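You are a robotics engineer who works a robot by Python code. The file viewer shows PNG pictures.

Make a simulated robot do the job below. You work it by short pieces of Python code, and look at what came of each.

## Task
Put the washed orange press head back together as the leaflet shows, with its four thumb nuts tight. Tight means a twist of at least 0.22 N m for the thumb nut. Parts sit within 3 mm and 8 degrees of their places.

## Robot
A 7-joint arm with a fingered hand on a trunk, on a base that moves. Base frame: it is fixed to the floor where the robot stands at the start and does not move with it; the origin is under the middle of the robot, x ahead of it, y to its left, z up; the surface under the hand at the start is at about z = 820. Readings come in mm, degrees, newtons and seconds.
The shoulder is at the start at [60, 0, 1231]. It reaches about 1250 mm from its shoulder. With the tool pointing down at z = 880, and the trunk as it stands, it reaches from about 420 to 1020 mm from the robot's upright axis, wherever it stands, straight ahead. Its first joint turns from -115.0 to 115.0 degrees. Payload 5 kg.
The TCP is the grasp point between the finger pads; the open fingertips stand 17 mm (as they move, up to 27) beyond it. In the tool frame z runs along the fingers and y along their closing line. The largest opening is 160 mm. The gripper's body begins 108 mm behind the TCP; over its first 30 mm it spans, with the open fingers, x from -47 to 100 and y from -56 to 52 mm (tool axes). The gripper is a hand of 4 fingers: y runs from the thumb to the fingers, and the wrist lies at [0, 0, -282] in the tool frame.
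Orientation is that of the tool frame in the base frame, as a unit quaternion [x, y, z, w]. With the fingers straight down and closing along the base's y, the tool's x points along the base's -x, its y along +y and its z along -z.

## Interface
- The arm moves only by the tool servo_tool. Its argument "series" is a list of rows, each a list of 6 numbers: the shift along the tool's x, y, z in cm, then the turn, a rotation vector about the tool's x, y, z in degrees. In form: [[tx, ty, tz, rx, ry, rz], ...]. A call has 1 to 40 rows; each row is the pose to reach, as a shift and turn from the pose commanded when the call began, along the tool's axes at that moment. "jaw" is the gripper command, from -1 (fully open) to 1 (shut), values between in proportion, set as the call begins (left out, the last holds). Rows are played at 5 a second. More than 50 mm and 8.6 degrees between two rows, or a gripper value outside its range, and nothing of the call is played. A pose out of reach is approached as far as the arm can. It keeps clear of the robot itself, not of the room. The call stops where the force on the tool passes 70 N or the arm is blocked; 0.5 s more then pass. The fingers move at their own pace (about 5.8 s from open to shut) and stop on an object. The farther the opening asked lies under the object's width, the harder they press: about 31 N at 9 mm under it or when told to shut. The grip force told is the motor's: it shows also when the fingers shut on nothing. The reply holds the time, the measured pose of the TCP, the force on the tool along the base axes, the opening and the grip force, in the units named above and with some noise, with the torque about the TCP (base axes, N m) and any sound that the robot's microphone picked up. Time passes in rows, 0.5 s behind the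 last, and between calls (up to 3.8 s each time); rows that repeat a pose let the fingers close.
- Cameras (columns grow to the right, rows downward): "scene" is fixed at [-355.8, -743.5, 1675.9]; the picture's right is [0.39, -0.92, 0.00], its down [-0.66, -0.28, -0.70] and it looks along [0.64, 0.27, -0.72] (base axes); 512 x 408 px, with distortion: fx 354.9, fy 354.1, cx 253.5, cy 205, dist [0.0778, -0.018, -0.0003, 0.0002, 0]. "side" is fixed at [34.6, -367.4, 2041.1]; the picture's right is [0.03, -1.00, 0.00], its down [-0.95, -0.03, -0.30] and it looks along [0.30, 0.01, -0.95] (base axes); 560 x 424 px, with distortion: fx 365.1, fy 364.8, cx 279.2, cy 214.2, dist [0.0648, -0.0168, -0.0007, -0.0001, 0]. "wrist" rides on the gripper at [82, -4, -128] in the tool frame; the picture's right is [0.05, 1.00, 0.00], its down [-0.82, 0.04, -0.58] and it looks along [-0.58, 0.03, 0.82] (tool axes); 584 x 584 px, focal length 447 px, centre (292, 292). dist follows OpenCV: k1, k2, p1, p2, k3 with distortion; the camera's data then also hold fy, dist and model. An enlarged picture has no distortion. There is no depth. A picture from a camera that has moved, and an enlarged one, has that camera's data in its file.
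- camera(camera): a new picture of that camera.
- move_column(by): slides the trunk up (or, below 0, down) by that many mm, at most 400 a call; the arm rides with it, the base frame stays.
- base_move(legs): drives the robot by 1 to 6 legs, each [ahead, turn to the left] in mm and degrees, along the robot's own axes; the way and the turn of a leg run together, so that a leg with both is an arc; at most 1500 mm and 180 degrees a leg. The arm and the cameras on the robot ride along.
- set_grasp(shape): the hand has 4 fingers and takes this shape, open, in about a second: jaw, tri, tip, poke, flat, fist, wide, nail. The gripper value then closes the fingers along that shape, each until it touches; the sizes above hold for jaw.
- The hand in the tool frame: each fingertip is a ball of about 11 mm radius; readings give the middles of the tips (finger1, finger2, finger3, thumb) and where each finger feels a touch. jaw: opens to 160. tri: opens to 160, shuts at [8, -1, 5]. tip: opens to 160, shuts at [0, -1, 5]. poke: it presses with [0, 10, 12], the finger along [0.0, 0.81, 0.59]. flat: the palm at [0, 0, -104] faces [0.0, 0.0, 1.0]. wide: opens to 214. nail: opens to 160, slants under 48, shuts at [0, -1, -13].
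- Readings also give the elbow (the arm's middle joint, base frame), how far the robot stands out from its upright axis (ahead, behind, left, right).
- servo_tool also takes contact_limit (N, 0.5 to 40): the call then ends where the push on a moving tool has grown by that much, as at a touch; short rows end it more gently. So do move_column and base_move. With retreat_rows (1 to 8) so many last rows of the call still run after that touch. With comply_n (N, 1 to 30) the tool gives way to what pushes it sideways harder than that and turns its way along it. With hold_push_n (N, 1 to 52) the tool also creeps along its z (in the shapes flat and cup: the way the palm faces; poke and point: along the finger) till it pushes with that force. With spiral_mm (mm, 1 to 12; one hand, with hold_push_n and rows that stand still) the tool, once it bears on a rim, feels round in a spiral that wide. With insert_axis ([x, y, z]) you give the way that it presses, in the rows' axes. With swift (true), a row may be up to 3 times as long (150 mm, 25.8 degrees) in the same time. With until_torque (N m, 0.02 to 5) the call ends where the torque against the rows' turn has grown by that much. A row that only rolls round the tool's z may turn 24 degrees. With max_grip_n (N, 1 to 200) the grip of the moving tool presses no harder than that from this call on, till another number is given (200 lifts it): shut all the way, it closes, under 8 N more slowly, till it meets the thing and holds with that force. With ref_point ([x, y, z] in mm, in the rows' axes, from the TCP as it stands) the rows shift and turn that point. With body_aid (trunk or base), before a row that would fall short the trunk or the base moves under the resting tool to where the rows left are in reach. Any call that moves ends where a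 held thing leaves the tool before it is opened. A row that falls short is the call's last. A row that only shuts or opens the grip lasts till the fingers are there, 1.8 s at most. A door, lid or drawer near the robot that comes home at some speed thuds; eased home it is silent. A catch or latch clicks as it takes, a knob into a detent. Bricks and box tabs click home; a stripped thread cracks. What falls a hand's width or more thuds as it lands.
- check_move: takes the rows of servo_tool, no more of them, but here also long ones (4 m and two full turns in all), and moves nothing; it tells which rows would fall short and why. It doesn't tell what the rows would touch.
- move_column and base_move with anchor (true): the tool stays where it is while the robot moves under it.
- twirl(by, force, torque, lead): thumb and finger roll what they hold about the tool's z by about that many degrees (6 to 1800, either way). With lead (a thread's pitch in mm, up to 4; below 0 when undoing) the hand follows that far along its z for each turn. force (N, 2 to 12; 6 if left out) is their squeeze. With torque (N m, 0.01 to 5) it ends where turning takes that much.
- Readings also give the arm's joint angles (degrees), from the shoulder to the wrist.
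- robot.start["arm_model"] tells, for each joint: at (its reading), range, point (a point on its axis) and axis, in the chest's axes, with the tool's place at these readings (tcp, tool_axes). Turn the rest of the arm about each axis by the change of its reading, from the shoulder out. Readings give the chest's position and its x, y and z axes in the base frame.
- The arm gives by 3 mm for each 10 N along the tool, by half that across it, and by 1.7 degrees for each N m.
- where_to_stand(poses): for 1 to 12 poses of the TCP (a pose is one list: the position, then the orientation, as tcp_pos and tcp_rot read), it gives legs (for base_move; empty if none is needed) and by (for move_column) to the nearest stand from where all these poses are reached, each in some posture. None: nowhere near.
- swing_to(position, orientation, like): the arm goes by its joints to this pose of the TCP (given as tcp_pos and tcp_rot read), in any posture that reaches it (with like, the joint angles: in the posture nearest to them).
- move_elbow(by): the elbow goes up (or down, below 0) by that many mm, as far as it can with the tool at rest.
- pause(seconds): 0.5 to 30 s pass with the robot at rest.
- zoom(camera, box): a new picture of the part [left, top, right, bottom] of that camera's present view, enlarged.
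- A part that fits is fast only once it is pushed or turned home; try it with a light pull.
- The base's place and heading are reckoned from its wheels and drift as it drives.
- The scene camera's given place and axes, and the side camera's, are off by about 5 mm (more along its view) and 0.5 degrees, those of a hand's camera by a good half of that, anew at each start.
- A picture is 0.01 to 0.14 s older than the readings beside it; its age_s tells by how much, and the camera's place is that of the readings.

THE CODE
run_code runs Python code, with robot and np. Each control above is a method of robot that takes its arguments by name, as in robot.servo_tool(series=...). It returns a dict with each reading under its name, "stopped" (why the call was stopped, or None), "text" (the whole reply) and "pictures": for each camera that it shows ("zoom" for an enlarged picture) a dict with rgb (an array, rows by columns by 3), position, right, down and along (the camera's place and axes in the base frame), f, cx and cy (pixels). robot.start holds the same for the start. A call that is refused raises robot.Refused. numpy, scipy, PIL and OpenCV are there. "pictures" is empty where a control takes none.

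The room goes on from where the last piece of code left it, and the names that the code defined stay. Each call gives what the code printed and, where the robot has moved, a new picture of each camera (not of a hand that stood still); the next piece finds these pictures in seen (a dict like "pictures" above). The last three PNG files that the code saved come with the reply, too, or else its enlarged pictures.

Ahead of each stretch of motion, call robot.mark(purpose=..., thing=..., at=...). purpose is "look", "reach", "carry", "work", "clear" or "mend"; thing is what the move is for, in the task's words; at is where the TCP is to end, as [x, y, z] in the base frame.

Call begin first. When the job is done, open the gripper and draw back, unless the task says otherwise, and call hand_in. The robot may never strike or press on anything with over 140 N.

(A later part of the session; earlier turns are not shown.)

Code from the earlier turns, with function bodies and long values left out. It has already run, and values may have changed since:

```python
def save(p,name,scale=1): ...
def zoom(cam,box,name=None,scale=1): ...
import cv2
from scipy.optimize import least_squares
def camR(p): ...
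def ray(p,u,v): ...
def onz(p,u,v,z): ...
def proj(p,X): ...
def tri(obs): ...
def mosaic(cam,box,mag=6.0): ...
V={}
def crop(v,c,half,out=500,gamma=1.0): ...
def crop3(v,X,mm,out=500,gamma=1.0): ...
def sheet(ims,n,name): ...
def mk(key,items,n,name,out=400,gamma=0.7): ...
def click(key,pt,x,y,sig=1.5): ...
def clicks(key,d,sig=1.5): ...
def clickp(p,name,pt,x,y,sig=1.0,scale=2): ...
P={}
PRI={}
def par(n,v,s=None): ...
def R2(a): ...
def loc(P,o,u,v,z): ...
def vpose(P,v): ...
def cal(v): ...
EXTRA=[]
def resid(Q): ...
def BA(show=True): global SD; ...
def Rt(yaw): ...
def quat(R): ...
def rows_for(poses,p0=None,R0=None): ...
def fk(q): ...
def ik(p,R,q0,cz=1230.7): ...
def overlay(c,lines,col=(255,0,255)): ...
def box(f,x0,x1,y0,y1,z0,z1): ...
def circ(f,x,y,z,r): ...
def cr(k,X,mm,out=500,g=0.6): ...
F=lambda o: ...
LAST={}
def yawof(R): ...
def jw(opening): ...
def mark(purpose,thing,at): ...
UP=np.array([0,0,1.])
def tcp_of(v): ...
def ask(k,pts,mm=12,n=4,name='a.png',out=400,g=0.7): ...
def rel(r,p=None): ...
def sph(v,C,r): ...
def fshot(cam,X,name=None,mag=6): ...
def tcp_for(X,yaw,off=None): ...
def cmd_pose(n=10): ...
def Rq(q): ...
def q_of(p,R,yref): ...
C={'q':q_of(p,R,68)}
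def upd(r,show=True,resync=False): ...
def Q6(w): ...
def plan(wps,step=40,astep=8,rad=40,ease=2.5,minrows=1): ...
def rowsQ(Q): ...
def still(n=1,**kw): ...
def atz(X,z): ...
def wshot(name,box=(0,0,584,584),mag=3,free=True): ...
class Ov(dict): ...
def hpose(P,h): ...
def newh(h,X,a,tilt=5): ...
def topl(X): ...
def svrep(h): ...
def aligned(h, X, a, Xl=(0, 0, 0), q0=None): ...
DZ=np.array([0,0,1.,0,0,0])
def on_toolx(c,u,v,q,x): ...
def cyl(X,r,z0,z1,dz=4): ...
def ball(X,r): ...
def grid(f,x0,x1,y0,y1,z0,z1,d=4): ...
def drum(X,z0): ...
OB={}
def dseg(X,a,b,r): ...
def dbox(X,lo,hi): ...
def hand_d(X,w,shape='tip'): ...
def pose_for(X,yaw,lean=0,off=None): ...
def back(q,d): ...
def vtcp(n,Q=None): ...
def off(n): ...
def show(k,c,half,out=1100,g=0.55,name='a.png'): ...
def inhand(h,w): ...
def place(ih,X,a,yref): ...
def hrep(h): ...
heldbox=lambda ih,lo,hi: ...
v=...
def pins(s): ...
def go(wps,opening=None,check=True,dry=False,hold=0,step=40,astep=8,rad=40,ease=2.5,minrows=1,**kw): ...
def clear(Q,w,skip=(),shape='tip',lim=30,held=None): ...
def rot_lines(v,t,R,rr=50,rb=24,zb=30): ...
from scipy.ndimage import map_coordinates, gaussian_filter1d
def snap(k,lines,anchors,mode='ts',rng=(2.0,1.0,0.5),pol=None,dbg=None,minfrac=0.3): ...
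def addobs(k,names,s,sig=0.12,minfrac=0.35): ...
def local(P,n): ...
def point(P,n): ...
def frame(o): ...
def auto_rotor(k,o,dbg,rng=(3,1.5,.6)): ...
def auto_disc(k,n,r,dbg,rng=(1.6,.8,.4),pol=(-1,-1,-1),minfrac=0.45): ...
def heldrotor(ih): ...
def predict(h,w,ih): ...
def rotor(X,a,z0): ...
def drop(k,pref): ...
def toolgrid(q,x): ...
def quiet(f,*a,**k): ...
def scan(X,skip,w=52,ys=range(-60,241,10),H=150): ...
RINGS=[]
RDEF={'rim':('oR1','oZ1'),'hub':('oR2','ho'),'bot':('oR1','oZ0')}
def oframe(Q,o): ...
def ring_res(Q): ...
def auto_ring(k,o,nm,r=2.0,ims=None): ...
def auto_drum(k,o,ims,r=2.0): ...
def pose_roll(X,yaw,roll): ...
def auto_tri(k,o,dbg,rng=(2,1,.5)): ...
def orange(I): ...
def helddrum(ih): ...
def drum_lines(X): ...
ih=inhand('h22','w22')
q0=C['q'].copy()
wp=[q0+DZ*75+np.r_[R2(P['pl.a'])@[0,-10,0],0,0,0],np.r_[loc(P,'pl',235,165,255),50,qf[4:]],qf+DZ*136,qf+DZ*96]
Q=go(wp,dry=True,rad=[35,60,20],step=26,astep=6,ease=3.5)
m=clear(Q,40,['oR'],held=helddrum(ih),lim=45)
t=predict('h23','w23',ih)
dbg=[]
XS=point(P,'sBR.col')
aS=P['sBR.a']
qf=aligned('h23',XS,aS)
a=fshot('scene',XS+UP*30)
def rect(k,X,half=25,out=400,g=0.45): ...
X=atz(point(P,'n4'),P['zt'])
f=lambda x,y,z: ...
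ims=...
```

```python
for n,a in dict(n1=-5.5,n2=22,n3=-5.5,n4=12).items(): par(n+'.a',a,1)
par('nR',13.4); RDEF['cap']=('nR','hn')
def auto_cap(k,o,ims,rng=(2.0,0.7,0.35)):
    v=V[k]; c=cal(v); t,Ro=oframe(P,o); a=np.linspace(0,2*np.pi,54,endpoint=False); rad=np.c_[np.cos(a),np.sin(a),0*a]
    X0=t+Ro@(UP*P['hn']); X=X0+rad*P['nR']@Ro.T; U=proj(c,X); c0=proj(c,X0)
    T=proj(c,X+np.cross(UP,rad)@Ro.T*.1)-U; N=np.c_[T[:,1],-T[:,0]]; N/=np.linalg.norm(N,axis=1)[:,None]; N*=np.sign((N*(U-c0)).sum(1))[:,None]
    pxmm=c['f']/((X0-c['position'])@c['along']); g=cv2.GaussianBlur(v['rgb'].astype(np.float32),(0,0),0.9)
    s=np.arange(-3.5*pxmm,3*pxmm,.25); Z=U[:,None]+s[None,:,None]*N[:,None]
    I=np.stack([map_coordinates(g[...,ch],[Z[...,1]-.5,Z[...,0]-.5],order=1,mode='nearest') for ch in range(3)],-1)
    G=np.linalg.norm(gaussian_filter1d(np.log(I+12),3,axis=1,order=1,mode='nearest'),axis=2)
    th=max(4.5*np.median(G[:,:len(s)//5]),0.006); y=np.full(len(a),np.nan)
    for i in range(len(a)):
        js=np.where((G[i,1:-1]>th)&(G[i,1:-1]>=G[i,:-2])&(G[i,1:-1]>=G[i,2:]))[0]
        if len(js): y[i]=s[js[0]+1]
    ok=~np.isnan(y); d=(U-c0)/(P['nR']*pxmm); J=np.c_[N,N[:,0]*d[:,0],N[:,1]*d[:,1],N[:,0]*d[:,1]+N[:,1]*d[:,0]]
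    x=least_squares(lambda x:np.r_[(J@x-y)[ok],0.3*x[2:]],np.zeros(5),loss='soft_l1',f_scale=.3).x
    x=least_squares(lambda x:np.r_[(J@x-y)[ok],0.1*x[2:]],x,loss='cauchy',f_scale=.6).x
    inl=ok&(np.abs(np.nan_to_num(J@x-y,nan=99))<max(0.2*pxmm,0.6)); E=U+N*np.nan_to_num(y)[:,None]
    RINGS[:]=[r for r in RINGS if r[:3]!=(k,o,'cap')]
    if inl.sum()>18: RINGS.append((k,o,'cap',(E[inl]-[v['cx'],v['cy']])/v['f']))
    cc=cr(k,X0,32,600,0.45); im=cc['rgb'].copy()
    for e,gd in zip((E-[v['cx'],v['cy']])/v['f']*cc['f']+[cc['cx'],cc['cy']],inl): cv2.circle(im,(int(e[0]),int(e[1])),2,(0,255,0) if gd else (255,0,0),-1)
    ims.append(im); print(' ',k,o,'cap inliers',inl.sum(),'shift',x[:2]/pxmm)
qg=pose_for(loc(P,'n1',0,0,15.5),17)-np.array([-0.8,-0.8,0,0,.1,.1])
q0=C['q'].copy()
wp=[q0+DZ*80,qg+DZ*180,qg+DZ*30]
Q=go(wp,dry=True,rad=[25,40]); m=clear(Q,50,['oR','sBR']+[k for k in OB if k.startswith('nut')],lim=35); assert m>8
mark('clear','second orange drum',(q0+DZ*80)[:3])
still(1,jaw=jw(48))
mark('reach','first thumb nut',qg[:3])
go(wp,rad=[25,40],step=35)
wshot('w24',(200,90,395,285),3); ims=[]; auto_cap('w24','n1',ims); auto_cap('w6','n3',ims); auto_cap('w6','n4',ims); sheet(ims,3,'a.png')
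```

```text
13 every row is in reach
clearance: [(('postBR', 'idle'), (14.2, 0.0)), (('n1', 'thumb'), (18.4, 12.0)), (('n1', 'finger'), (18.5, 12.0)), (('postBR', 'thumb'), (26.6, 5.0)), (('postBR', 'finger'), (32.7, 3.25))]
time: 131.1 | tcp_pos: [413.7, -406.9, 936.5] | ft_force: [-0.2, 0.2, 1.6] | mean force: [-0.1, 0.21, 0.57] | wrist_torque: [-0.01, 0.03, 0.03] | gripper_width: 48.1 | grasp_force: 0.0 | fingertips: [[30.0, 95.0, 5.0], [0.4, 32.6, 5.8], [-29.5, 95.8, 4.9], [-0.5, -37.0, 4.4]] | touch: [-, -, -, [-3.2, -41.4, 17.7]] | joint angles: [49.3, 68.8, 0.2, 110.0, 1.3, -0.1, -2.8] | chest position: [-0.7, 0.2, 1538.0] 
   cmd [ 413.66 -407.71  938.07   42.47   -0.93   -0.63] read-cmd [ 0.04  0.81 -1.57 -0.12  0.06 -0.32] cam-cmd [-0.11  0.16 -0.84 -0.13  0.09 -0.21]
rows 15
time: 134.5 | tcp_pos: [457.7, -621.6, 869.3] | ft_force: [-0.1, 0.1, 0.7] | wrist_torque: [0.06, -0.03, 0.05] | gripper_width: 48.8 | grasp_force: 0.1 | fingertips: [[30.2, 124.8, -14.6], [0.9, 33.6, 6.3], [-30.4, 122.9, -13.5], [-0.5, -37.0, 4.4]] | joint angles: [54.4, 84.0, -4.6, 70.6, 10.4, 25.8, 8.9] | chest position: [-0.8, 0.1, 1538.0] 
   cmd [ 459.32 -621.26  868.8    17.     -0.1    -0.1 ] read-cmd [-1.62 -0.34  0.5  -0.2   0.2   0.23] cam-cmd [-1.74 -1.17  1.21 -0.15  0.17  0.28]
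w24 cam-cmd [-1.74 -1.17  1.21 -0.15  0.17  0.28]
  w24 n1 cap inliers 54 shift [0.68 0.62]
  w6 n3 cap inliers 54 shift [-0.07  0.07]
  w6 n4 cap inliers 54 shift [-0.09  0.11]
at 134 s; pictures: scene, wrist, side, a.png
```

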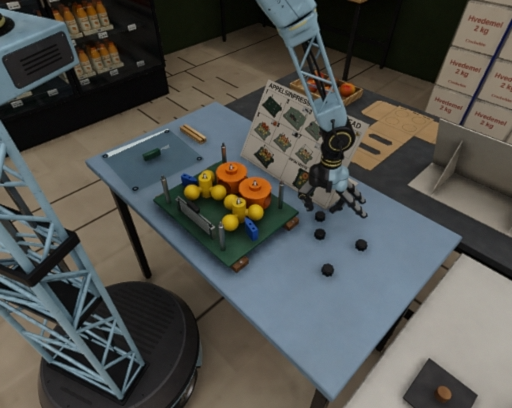

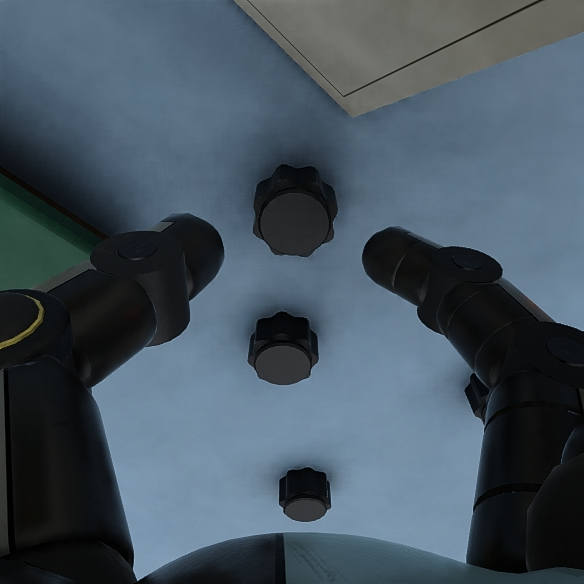

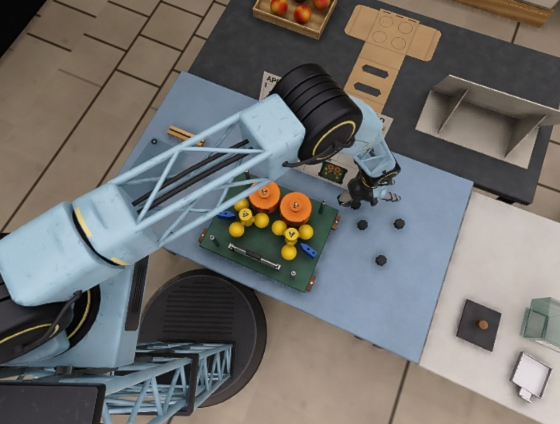

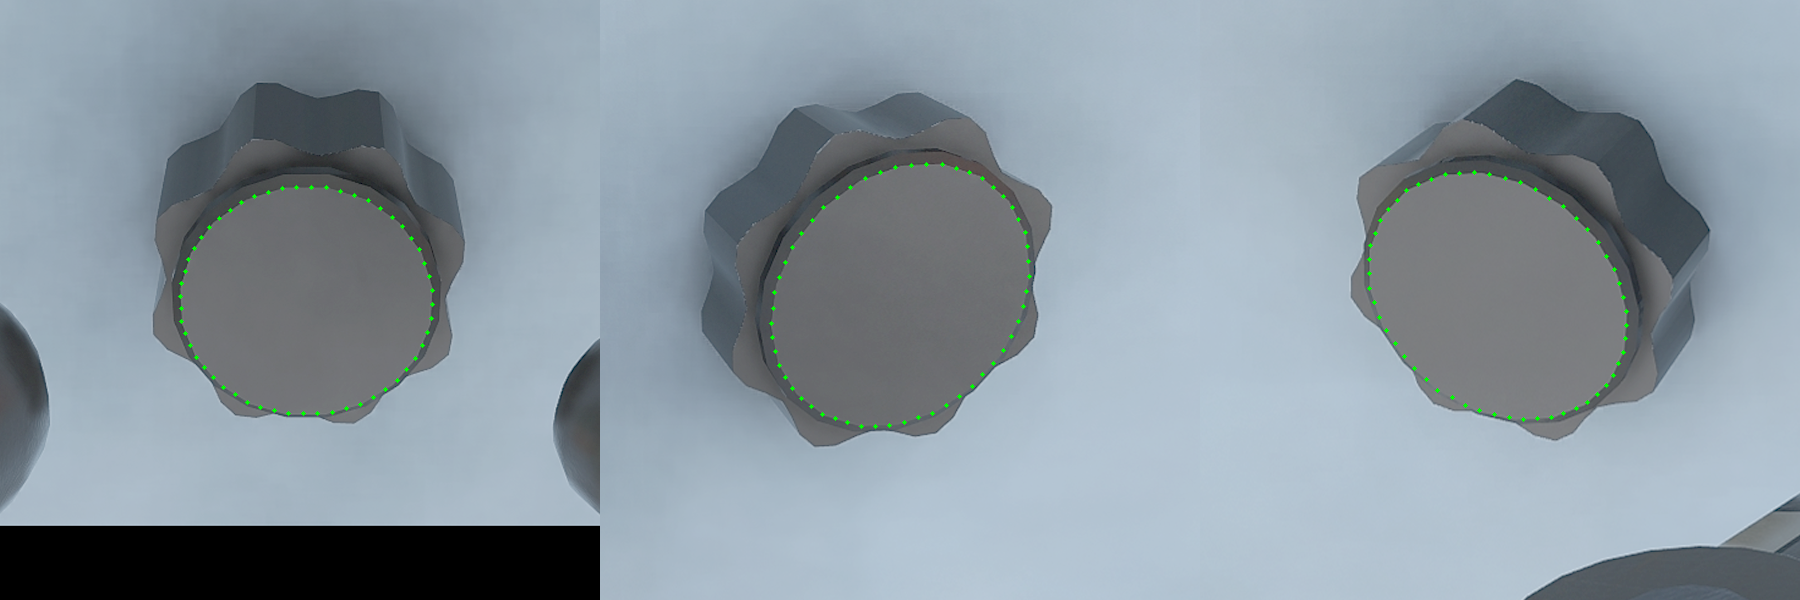

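```python
EXTRA.remove(ring_res)
def ring_res(Q):
    out=[]
    for k,o,nm,xy in RINGS:
        c,R,f=vpose(Q,V[k]); t,Ro=oframe(Q,o); d=np.c_[xy/f,np.ones(len(xy))]@R.T@Ro; c=(c-t)@Ro
        X=c+d*((Q[RDEF[nm][1]]-c[2])/d[:,2])[:,None]; out+=list((np.hypot(X[:,0],X[:,1])-Q[RDEF[nm][0]])/((0.1 if nm=='cap' else 0.3) if k[0]=='w' else 0.7))
    return out
EXTRA.append(ring_res)
BA(False); print(off('w24'),P['nR'],P['hn'])
qg=pose_for(loc(P,'n1',0,0,15),17)-off('w24'); print(qg)
mark('reach','first thumb nut',qg[:3])
go([qg+DZ*18,qg-DZ*4],opening=43,step=4.5,rad=5,ease=0,contact_limit=3)
still(1,jaw=1,max_grip_n=8)
wshot('w25',(200,150,395,345),3)
newh('h25',loc(P,'n1',0,0,0),P['n1.a']); PRI['h25.a']=(P['n1.a'],1); ims=[]
auto_cap('w25','h25:n1',ims); BA(False); hrep('h25'); ih=inhand('h25','w25'); print(ih[0],'top in tool',ih[0]+ih[1]@[0,0,20])
X=loc(P,'n1',0,0,15); sheet(ims+[cr(fshot('scene',X),X,50,600,0.45)],2,'a.png')
```

```text
rms 0.5253547407522219
[-1.73 -0.56  0.73 -0.16  0.2   0.29] 13.43471626974386 20.308552026494407
[ 460.09 -621.58  837.5    17.16   -0.2    -0.29]
rows 8
time: 136.7 | tcp_pos: [459.8, -622.5, 839.3] | ft_force: [-0.2, 0.3, 0.8] | wrist_torque: [0.02, -0.03, -0.04] | gripper_width: 42.7 | grasp_force: 0.1 | fingertips: [[30.2, 121.9, -12.9], [-0.2, 31.9, 7.1], [-30.2, 124.7, -15.5], [-0.2, -35.1, 4.1]] | touch: [-, -, -, [-4.6, -38.7, 18.8]] | joint angles: [54.7, 87.5, -4.3, 67.0, 10.4, 25.6, 8.6] | chest position: [-0.8, 0.3, 1537.9] | stopped in row 8: the force on the tool changed by as much as was asked; the commanded pose now lies on the row's line, as far along as the tool got 
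   cmd [ 460.11 -621.7   839.02   17.09   -0.11   -0.29] read-cmd [-0.31 -0.8   0.28  0.04 -0.06 -0.09] cam-cmd [ 0.38 -0.34  0.47  0.13  0.01  0.1 ]
   on line [ 460.09 -621.58  839.02   17.16   -0.2    -0.29]
time: 138.2 | tcp_pos: [459.7, -622.2, 839.1] | ft_force: [0.4, -0.8, -0.2] | mean force: [-0.28, 0.2, 1.01] | wrist_torque: [-0.01, -0.03, -0.02] | gripper_width: 29.0 | grasp_force: 8.0 | fingertips: [[30.9, 105.1, 0.0], [0.2, 23.1, 5.0], [-29.4, 111.9, -4.6], [-0.3, -25.8, 4.2]] | touch: [-, [-0.5, 15.3, 5.7], -, [-0.3, -17.5, 4.9]] | joint angles: [54.7, 87.5, -4.3, 67.1, 10.4, 25.6, 8.6] | chest position: [-0.7, 0.1, 1538.0] 
   cmd [ 460.09 -621.58  839.02   17.16   -0.2    -0.29] read-cmd [-0.39 -0.62  0.08 -0.03  0.12  0.04] cam-cmd [ 0.28 -0.18  0.27  0.07  0.14  0.11]
w25 cam-cmd [ 0.28 -0.18  0.27  0.07  0.14  0.11]
  w25 h25:n1 cap inliers 52 shift [-0.09 -0.19]
rms 0.5253556409355327
h25 at [ 458.87 -621.5   819.26] plate [236.28 207.85   1.03] a -5.50±1.00 tilt [-0.17 -0.1 ] ± [0.3  0.31]
[-1.41 -0.74 20.03] top in tool [-1.37 -0.76  0.03]
at 138 s; pictures: scene, wrist, side, a.png
```

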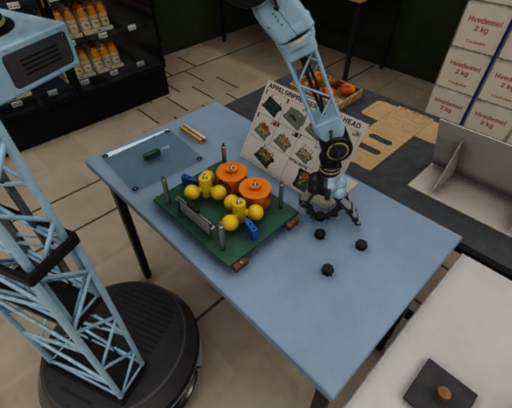

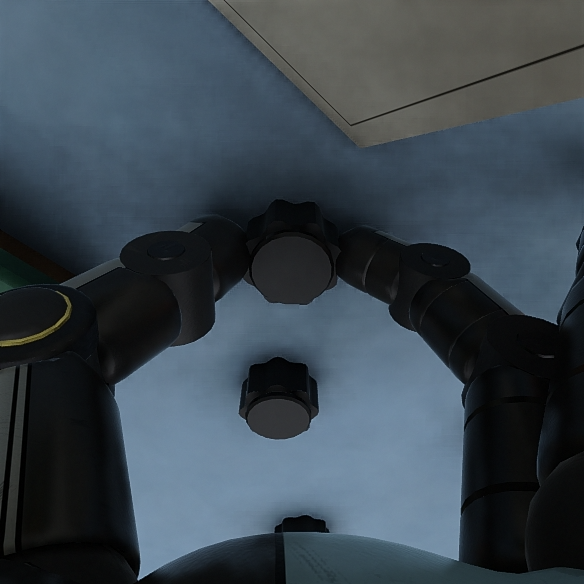

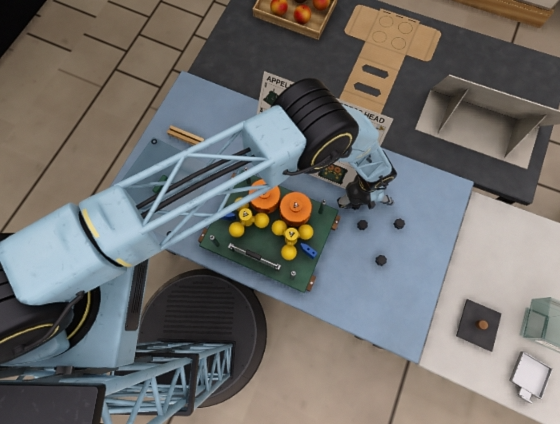

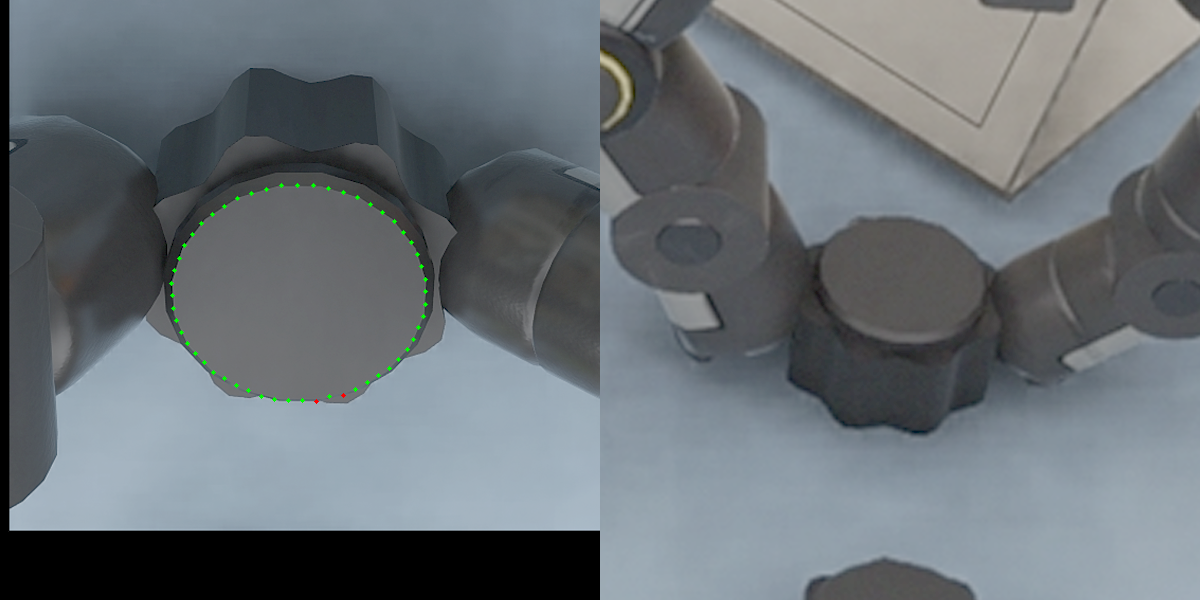

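```python
NUTS=[k for k in OB if k.startswith('nut')]
def heldnut(ih):
    def f(Y):
        Z=(Y-ih[0])@ih[1]; return dbox(np.c_[np.hypot(Z[:,0],Z[:,1]),Z[:,2]],[-17.5,0],[17.5,20])
    return f
def nut_target(ih,s,yaw):
    return place(ih,point(P,s+'.top'),yawof(Rt(yaw)@ih[1]),yaw)
def visible(k,n):
    v=V[k]; uv=proj(cal(v),point(P,n)); H,W=v['rgb'].shape[:2]
    if not(25<uv[0]<W-25 and 25<uv[1]<H-25) or (point(P,n)-v['position'])@v['along']<0: return False
    c=v['rgb'][int(uv[1])-1:int(uv[1])+2,int(uv[0])-1:int(uv[0])+2].reshape(-1,3).mean(0); return c.min()>85 and c.max()-c.min()<35
LM={'postBL':2.2,'postBR':2.2,'postFL':2.2,'postFR':2.2,'kBL':3.9,'kBR':3.9,'kFL':3.9,'kFR':3.9,'sBL.top':3,'sBR.top':3,'sFL.top':3,'sFR.top':3}
def landmarks(k,dbg):
    for n,r_ in LM.items():
        if visible(k,n): auto_disc(k,n,r_,dbg,rng=(2.2,1,.4),minfrac=0.85)
def nut_look(i,n,ih):
    w,h=f'w{i}',f'h{i}'; wshot(w); t=predict(h,w,ih); PRI[h+'.a']=(P[h+'.a'],1); fshot('scene',t,f'sc{i}'); ims=[];dbg=[]
    auto_cap(w,f'{h}:{n}',ims); landmarks(w,dbg); BA(False); hrep(h)
    f=frame(f'{h}:{n}'); ims.append(overlay(cr(f'sc{i}',t+UP*3,40,600,0.5),circ(f,0,0,0,17.3)+circ(f,0,0,P['hn'],13.4))); sheet(ims,2,'a.png')
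    if dbg: sheet(dbg,4,'b.png')
    print('off',off(w),'in hand',inhand(h,w)[0])
qf=nut_target(ih,'sBL',60)-np.array([-0.4,-0.8,0.3,0,.15,.1]); print(qf)
q0=C['q'].copy()
wp=[q0+DZ*175+np.r_[R2(P['pl.a'])@[0,-15,0],0,0,0],qf+DZ*48,qf+DZ*8]
Q=go(wp,dry=True,rad=[40,20]); m=clear(Q,32,['n1']+NUTS,held=heldnut(ih)); assert m>5
mark('carry','first thumb nut',qf[:3])
go(wp,step=32,rad=[40,20])
nut_look(26,'n1',ih)
```

```text
[ 455.79 -302.92  964.63   60.     -0.02   -0.09]
15 every row is in reach
clearance: [(('sBL', 'held'), (8.0, 14.0)), (('sBL', 'thumb'), (20.2, 14.0)), (('sBL', 'finger'), (20.3, 14.0)), (('postBR', 'held'), (20.6, 7.25)), (('oL', 'held'), (22.9, 14.0)), (('postBR', 'thumb'), (23.5, 6.75)), (('oL', 'thumb'), (25.6, 14.0)), (('oL', 'finger'), (25.8, 14.0))]
rows 18
time: 142.3 | tcp_pos: [456.6, -304.1, 972.1] | ft_force: [0.2, -0.7, -0.1] | wrist_torque: [0.02, -0.01, -0.04] | gripper_width: 28.8 | grasp_force: 8.1 | fingertips: [[29.0, 108.0, -0.7], [0.2, 23.1, 5.0], [-29.7, 97.8, 3.6], [-0.3, -25.8, 4.2]] | touch: [-, [0.2, 15.0, 6.6], -, [-0.3, -16.9, 3.2]] | joint angles: [37.7, 64.4, 0.2, 117.3, -1.4, -1.7, -6.1] | chest position: [-0.9, -0.2, 1538.0] 
   cmd [ 455.79 -302.92  972.63   60.     -0.02   -0.09] read-cmd [ 0.81 -1.18 -0.53 -0.1   0.17  0.05] cam-cmd [ 0.88 -0.78 -1.48 -0.09  0.13 -0.05]
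w26 cam-cmd [ 0.88 -0.78 -1.48 -0.09  0.13 -0.05]
  w26 h26:n1 cap inliers 48 shift [-0.02 -0.03]
  w26 sBR.top frac 1.00 shift [ 0.64 -1.24] scale 1.010 
  w26 sFL.top frac 0.88 shift [ 0.8  -1.28] scale 1.001 
  w26 sFR.top frac 1.00 shift [ 0.58 -1.31] scale 1.001 
rms 0.5233799121342438
h26 at [ 454.7  -304.68  951.97] plate [-56.03  85.6  133.88] a 37.18±1.00 tilt [ 0.38 -0.6 ] ± [0.31 0.29]
off [-0.05 -1.24 -0.79 -0.05  0.13 -0.02] in hand [-1.02 -0.66 19.87]
at 142 s; pictures: scene, wrist, side, a.png, b.png
```

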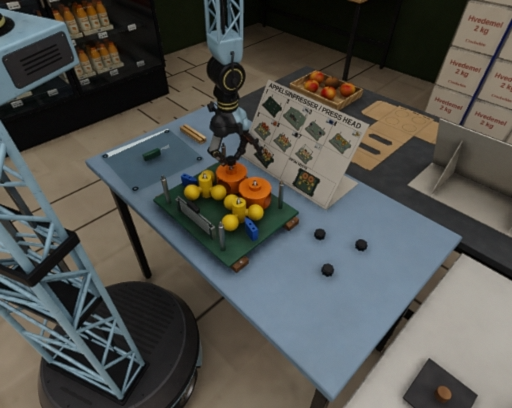

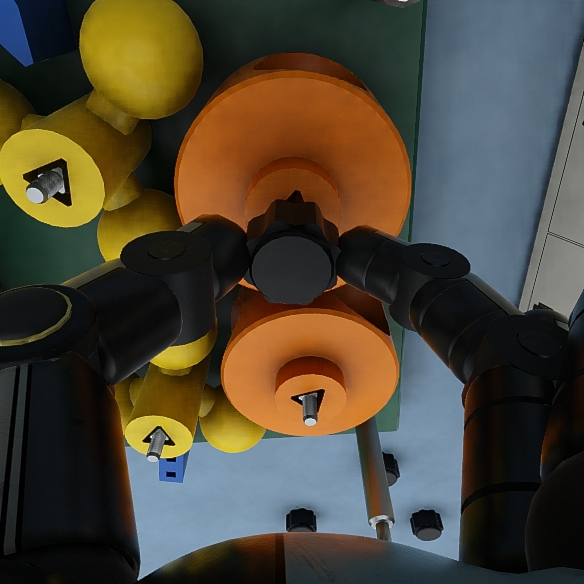

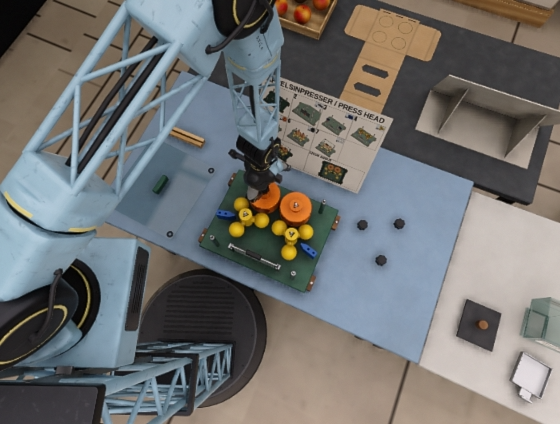

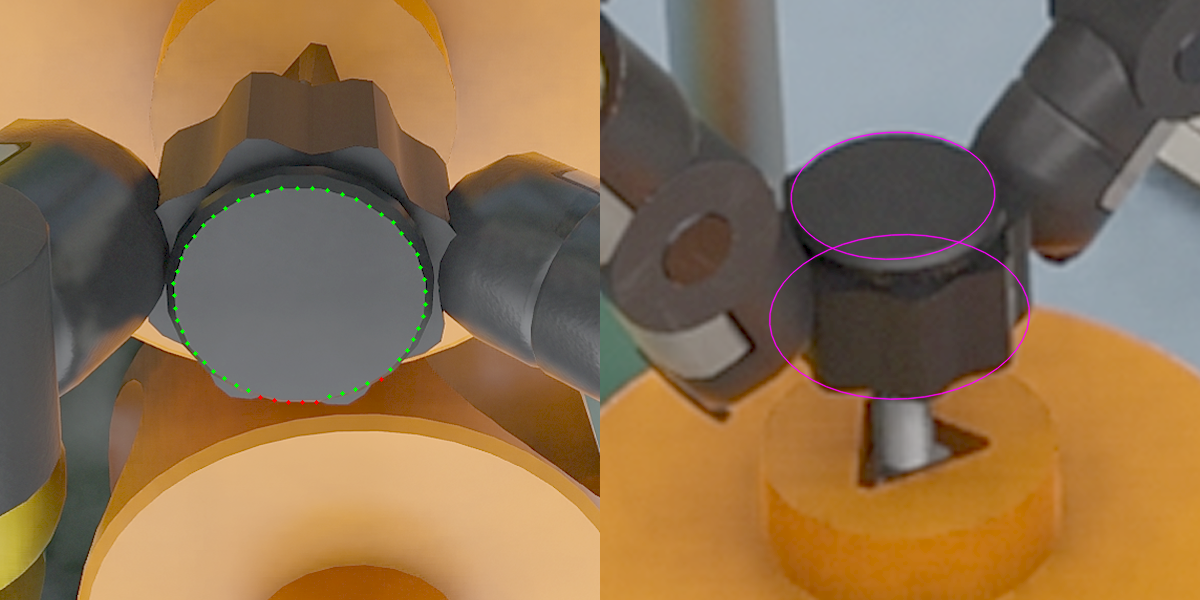

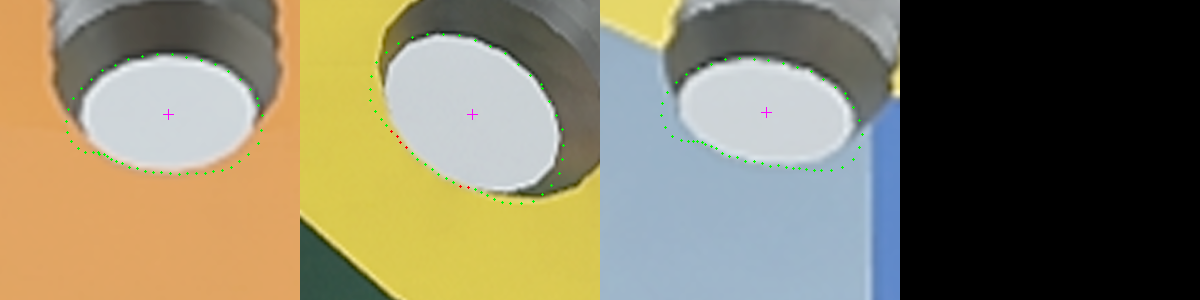

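```python
def nut_down(h,s):
    t,R=hpose(P,h); d=point(P,s+'.top')-(t+R@[0,0,5]-UP*5); qf=C['q']+np.r_[d,0,0,0]; print('correction',d); assert np.abs(d[:2]).max()<3.5
    go([qf+DZ*5,qf-DZ*13],step=2.5,astep=3,rad=1,ease=0,contact_limit=3); print('sunk',qf[2]-C['q'][2]); return qf
mark('carry','first thumb nut',qf[:3])
qf=nut_down('h26','sBL')
nut_look(27,'n1',ih)
```

```text
correction [-0.54  0.19 -7.22]
rows 9
time: 144.7 | tcp_pos: [454.9, -302.8, 955.5] | ft_force: [-0.1, -0.2, 1.0] | wrist_torque: [-0.05, -0.01, -0.02] | gripper_width: 28.3 | grasp_force: 7.7 | fingertips: [[29.0, 108.0, -0.7], [-0.5, 23.4, 5.6], [-29.6, 95.0, 3.5], [-0.3, -25.8, 4.2]] | touch: [-, [0.0, 16.8, 6.4], -, [0.4, -16.1, 3.4]] | joint angles: [37.8, 66.3, 0.2, 116.1, -1.5, -2.6, -6.1] | chest position: [-0.7, 0.3, 1537.9] | stopped in row 9: the force on the tool changed by as much as was asked; the commanded pose now lies on the row's line, as far along as the tool got 
   cmd [ 455.   -302.39  954.86   59.97   -0.11   -0.18] read-cmd [-0.1  -0.41  0.64 -0.07  0.26  0.14] cam-cmd [-0.63 -1.84 -0.08  0.01  0.18 -0.01]
   on line [ 455.25 -302.74  954.85   60.     -0.02   -0.09]
sunk 10.566050418168857
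w27 cam-cmd [-0.88 -1.49 -0.07 -0.02  0.09 -0.1 ]
  w27 h27:n1 cap inliers 53 shift [ 0.25 -0.05]
  w27 sBR.top frac 1.00 shift [-0.3  0.1] scale 1.002 
  w27 sFL.top frac 0.65 shift [0.43 0.61] scale 0.989 SKIPPED
  w27 sFR.top frac 0.59 shift [ 0.11 -0.05] scale 0.982 SKIPPED
rms 0.5226913168640607
h27 at [ 453.61 -305.27  934.71] plate [-55.07  84.82 116.59] a 37.25±1.00 tilt [-0.25 -0.02] ± [0.3 0.3]
off [-0.63 -1.56 -0.12 -0.01  0.09 -0.11] in hand [-1.41 -0.44 20.01]
at 145 s; pictures: scene, wrist, side, a.png, b.png
```

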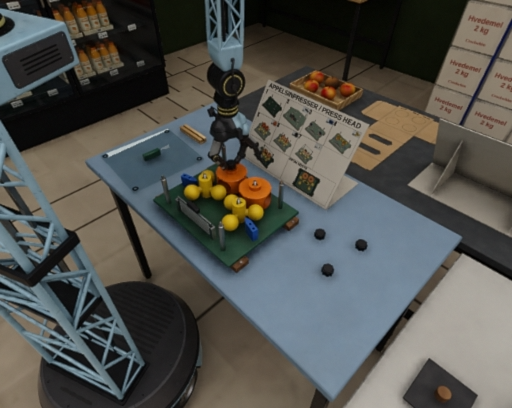

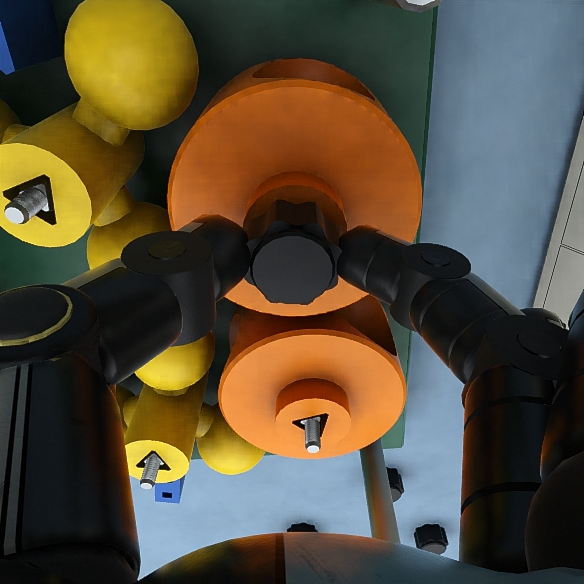

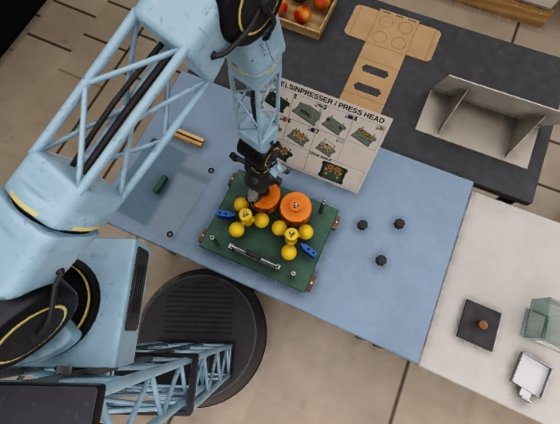

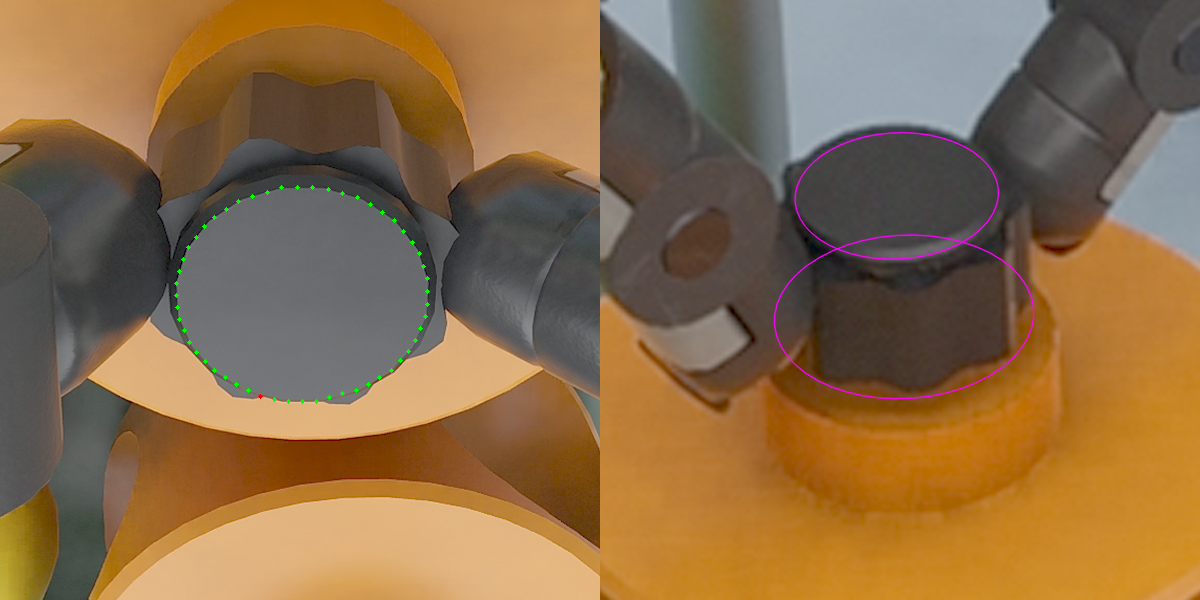

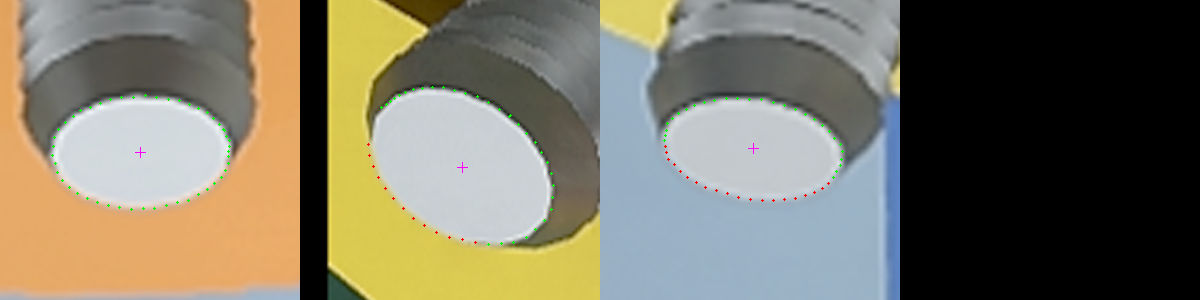

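```python
mark('work','first thumb nut',(C['q']-DZ*5)[:3])
r=upd(robot.twirl(by=360,lead=1.25,force=6),resync=True)
nut_look(28,'n1',ih)
```

```text
time: 169.1 | tcp_pos: [454.8, -303.7, 954.0] | ft_force: [-0.6, -0.6, -0.1] | mean force: [0.59, -0.53, 0.36] | wrist_torque: [0.01, 0.0, -0.03] | gripper_width: 39.9 | grasp_force: 0.1 | fingertips: [[30.4, 112.4, -5.4], [0.0, 28.6, 6.5], [-29.3, 113.6, -5.4], [-0.2, -32.4, 4.1]] | joint angles: [61.6, 71.6, 25.1, 116.2, 76.4, -24.4, 142.0] | chest position: [-0.7, 0.1, 1538.4] | fingers rolled: 360.0 | strokes: 4 
   cmd [ 455.01 -302.6   954.71  179.64   -0.09   -0.33] read-cmd [-0.21 -1.1  -0.71  0.01  0.08  0.1 ] cam-cmd [ 0.19 -0.97 -0.84  0.04  0.03  0.07]
w28 cam-cmd [ 0.19 -0.97 -0.84  0.04  0.03  0.07]
  w28 h28:n1 cap inliers 49 shift [-0.05 -2.14]
rms 0.5227022916461311
h28 at [ 454.13 -304.5   933.94] plate [-55.98  85.02 115.82] a 156.95±1.00 tilt [-0.01 -0.05] ± [0.33 0.32]
off [ 0.19 -0.97 -0.84  0.04  0.03  0.07] in hand [ 1.15 -0.92 19.93]
at 169 s; pictures: scene, wrist, side, a.png
```

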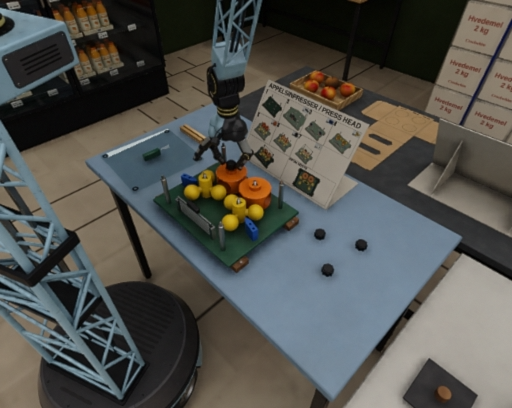

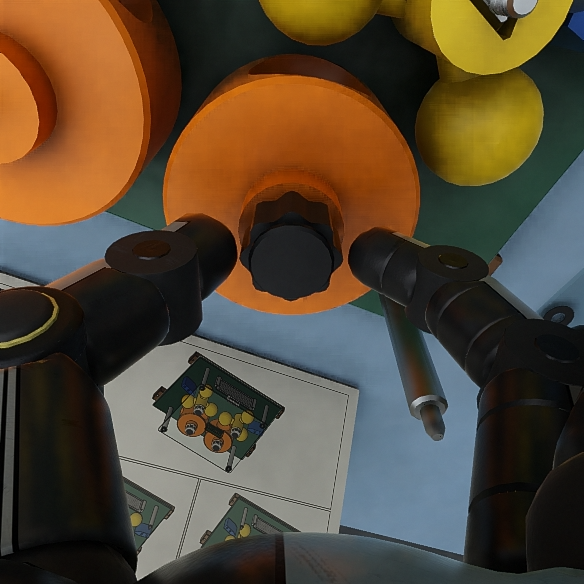

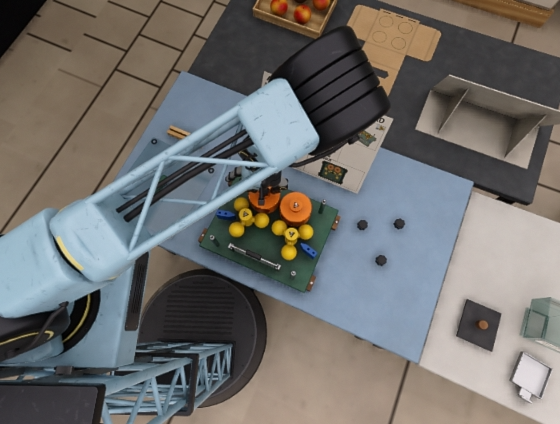

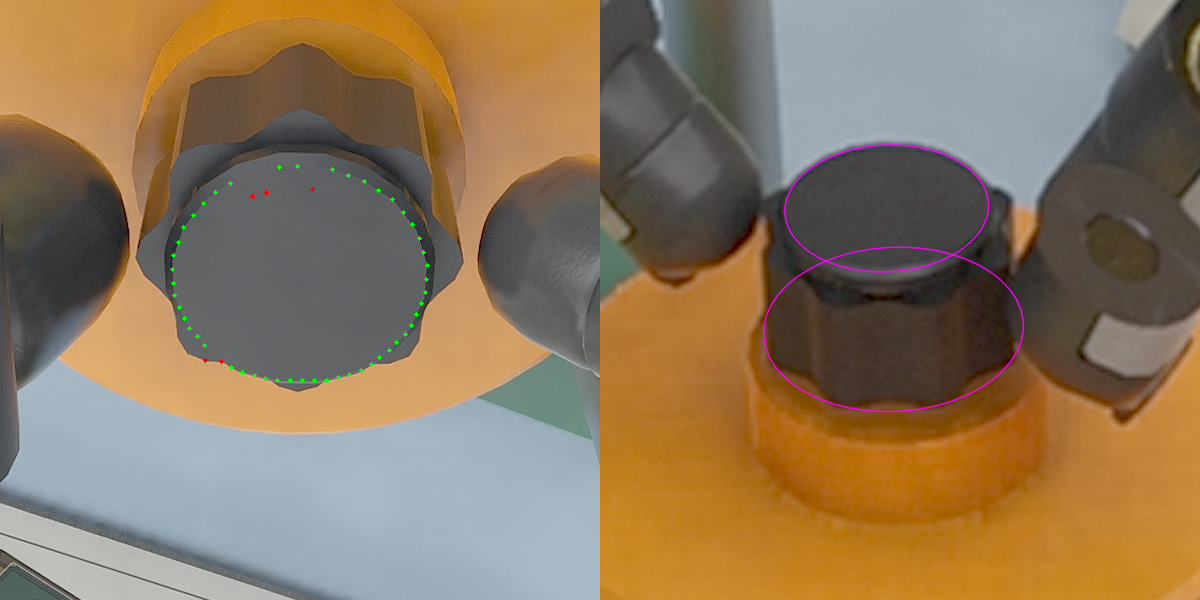

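```python
for n,h in(('sBL','oL'),('sBR','oR'),('sFL','y2'),('sFR','y1')):
    X=atz(point(P,n+'.top'),P['zt']+128.5); print(n,end=' '); clear([np.r_[X,y,0,0] for y in range(0,361,20)],44,[n,h,'nut'+n],shape='jaw',lim=22)
for ang in(-360,-420,-480,-540): print(ang,robot.check_move(series=[[0,0,0,0,0,float(a)] for a in np.linspace(0,ang,25)[1:]])['text'].split('\n')[0])
print(LAST['text'])
v=mosaic('scene',[150,135,305,275]); v['R']=camR(v); save(v,'a.png')
```

```text
sBL clearance: [(('postBL', 'side'), (6.1, 8.0)), (('postBL', 'thumb'), (6.8, 15.5)), (('nutsFL', 'side'), (8.8, 13.25)), (('postBL', 'finger'), (13.6, 6.5)), (('nutsFL', 'thumb'), (14.8, 2.75)), (('nutsFL', 'finger'), (16.9, 11.75)), (('oR', 'side'), (17.2, 1.0)), (('y2', 'side'), (19.6, 9.75))]
sBR clearance: [(('postBR', 'side'), (4.7, 16.75)), (('postBR', 'thumb'), (5.8, 9.25)), (('nutsFR', 'side'), (8.8, 14.75)), (('postBR', 'finger'), (12.3, 0.25)), (('nutsFR', 'thumb'), (14.9, 4.25)), (('nutsFR', 'finger'), (16.9, 13.25)), (('oL', 'side'), (17.4, 10.0)), (('y1', 'side'), (19.6, 11.25))]
sFL clearance: [(('nutsBL', 'side'), (8.7, 1.0)), (('oL', 'side'), (13.0, 18.0)), (('oL', 'thumb'), (14.5, 11.75)), (('oL', 'finger'), (14.9, 2.75)), (('nutsBL', 'thumb'), (14.9, 11.75)), (('nutsBL', 'finger'), (16.9, 2.75))]
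sFR clearance: [(('nutsBR', 'side'), (8.7, 2.5)), (('oR', 'side'), (12.8, 5.75)), (('oR', 'thumb'), (14.4, 13.25)), (('oR', 'finger'), (14.8, 4.0)), (('nutsBR', 'thumb'), (14.9, 13.25)), (('nutsBR', 'finger'), (16.9, 4.0))]
-360 every row is in reach
Traceback (most recent call last):
  File "code72", line 4, in <module>
    for ang in(-360,-420,-480,-540): print(ang,robot.check_move(series=[[0,0,0,0,0,float(a)] for a in np.linspace(0,ang,25)[1:]])['text'].split('\n')[0])
                                               ~~~~~~~~~~~~~~~~^^^^^^^^^^^^^^^^^^^^^^^^^^^^^^^^^^^^^^^^^^^^^^^^^^^^^^^^^^^^^^^^^^
Refused: -402.5 is not a number from -400 to 400
at 169 s; pictures: scene, wrist, side
```

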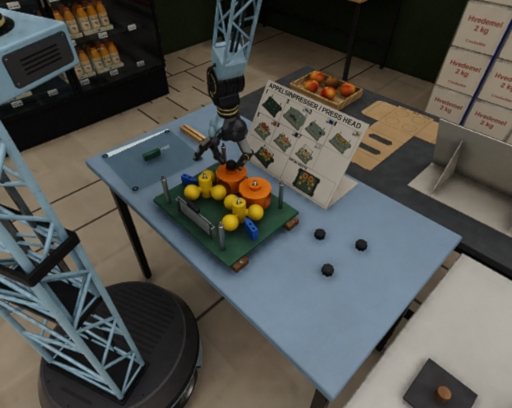

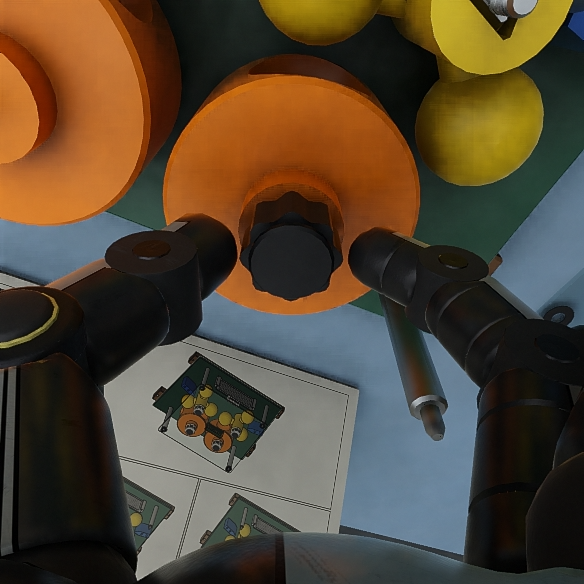

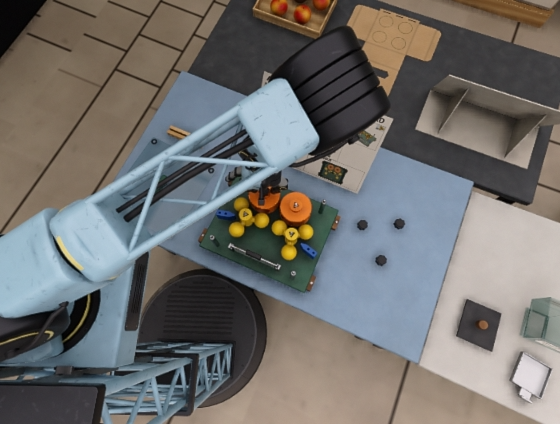

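```python
C['q'][3]-=360
for n in('postBL','postBR','postFL','postFR'): OB[n]=np.vstack([cyl(point(P,n),7.5,36,144),cyl(point(P,n),4,144,155)])
m=min(clear([C['q'],C['q']-DZ*7],w,['sBL']+NUTS,shape='jaw') for w in(160,120,80)); assert m>3
mark('work','first thumb nut',(C['q']-DZ*6)[:3])
upd(robot.set_grasp(shape='jaw'))
t,_=hpose(P,'h28'); qn=np.r_[t+UP*18,C['q'][3],0,0]-off('w28'); print(qn-C['q'])
still(2,jaw=jw(42))
go([qn],minrows=3,ease=0)
```

```text
clearance: [(('oR', 'thumb'), (14.1, 1.0)), (('y2', 'side'), (20.5, 1.0)), (('postBL', 'side'), (25.0, 1.0)), (('sBR', 'thumb'), (25.7, 1.0)), (('y2', 'finger'), (28.9, 1.0))]
clearance: [(('oR', 'thumb'), (14.2, 1.0)), (('postBL', 'side'), (15.6, 0.25)), (('y2', 'side'), (18.1, 1.0)), (('oL', 'thumb'), (19.7, 1.0)), (('oL', 'finger'), (21.3, 1.0)), (('oL', 'side'), (24.9, 1.0)), (('y2', 'finger'), (26.8, 1.0))]
clearance: [(('postBL', 'side'), (11.5, 0.75)), (('oL', 'finger'), (14.0, 1.0)), (('oL', 'thumb'), (14.2, 1.0)), (('oL', 'side'), (15.2, 1.0)), (('y2', 'side'), (18.1, 1.0)), (('oR', 'thumb'), (18.7, 1.0)), (('sFL', 'side'), (29.1, 1.0))]
time: 170.0 | tcp_pos: [454.9, -303.8, 954.0] | ft_force: [1.3, -0.6, 0.5] | wrist_torque: [0.02, -0.01, 0.0] | gripper_width: 159.5 | grasp_force: 0.1 | fingertips: [[29.8, 91.1, 5.5], [0.1, 89.9, 7.1], [-30.4, 91.5, 6.2], [-0.5, -88.6, 5.7]] | joint angles: [61.6, 71.6, 25.2, 116.1, 76.3, -24.4, 142.0] | chest position: [-0.7, 0.1, 1538.4] 
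   cmd [ 455.01 -302.6   954.71 -180.36   -0.09   -0.33] read-cmd [-0.11 -1.2  -0.71  0.01  0.08  0.1 ] cam-cmd [ 0.3  -1.03 -0.83  0.03  0.01  0.06]
[-1.07 -0.93 -1.93 -0.04  0.05  0.26]
time: 173.2 | tcp_pos: [454.9, -303.8, 954.0] | ft_force: [0.6, 0.2, -0.5] | mean force: [0.04, -0.01, -0.12] | wrist_torque: [0.0, -0.02, -0.01] | gripper_width: 42.4 | grasp_force: 0.1 | fingertips: [[29.5, 32.6, 6.2], [-0.4, 32.2, 6.1], [-29.7, 32.2, 5.8], [0.3, -33.7, 3.3]] | joint angles: [61.6, 71.6, 25.1, 116.1, 76.4, -24.4, 142.0] | chest position: [-0.7, 0.2, 1538.4] 
   cmd [ 455.01 -302.6   954.71 -180.36   -0.09   -0.33] read-cmd [-0.11 -1.2  -0.71  0.01  0.08  0.1 ] cam-cmd [ 0.3  -1.   -0.73  0.03  0.02  0.06]
rows 3
time: 173.8 | tcp_pos: [453.0, -303.5, 953.4] | ft_force: [0.2, -1.0, 0.1] | wrist_torque: [-0.03, -0.02, -0.01] | gripper_width: 42.4 | grasp_force: 0.0 | fingertips: [[29.5, 32.6, 6.2], [-0.4, 32.2, 6.1], [-29.7, 32.2, 5.8], [0.3, -33.7, 3.3]] | joint angles: [61.7, 71.7, 25.1, 116.1, 76.1, -24.4, 142.1] | chest position: [-0.7, 0.1, 1538.4] 
   cmd [ 453.94 -303.53  952.78 -180.39   -0.03   -0.07] read-cmd [-0.94  0.03  0.62  0.05  0.03 -0.16] cam-cmd [-0.57 -1.9   1.01  0.03 -0.02 -0.14]
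at 174 s; pictures: scene, wrist, side
```

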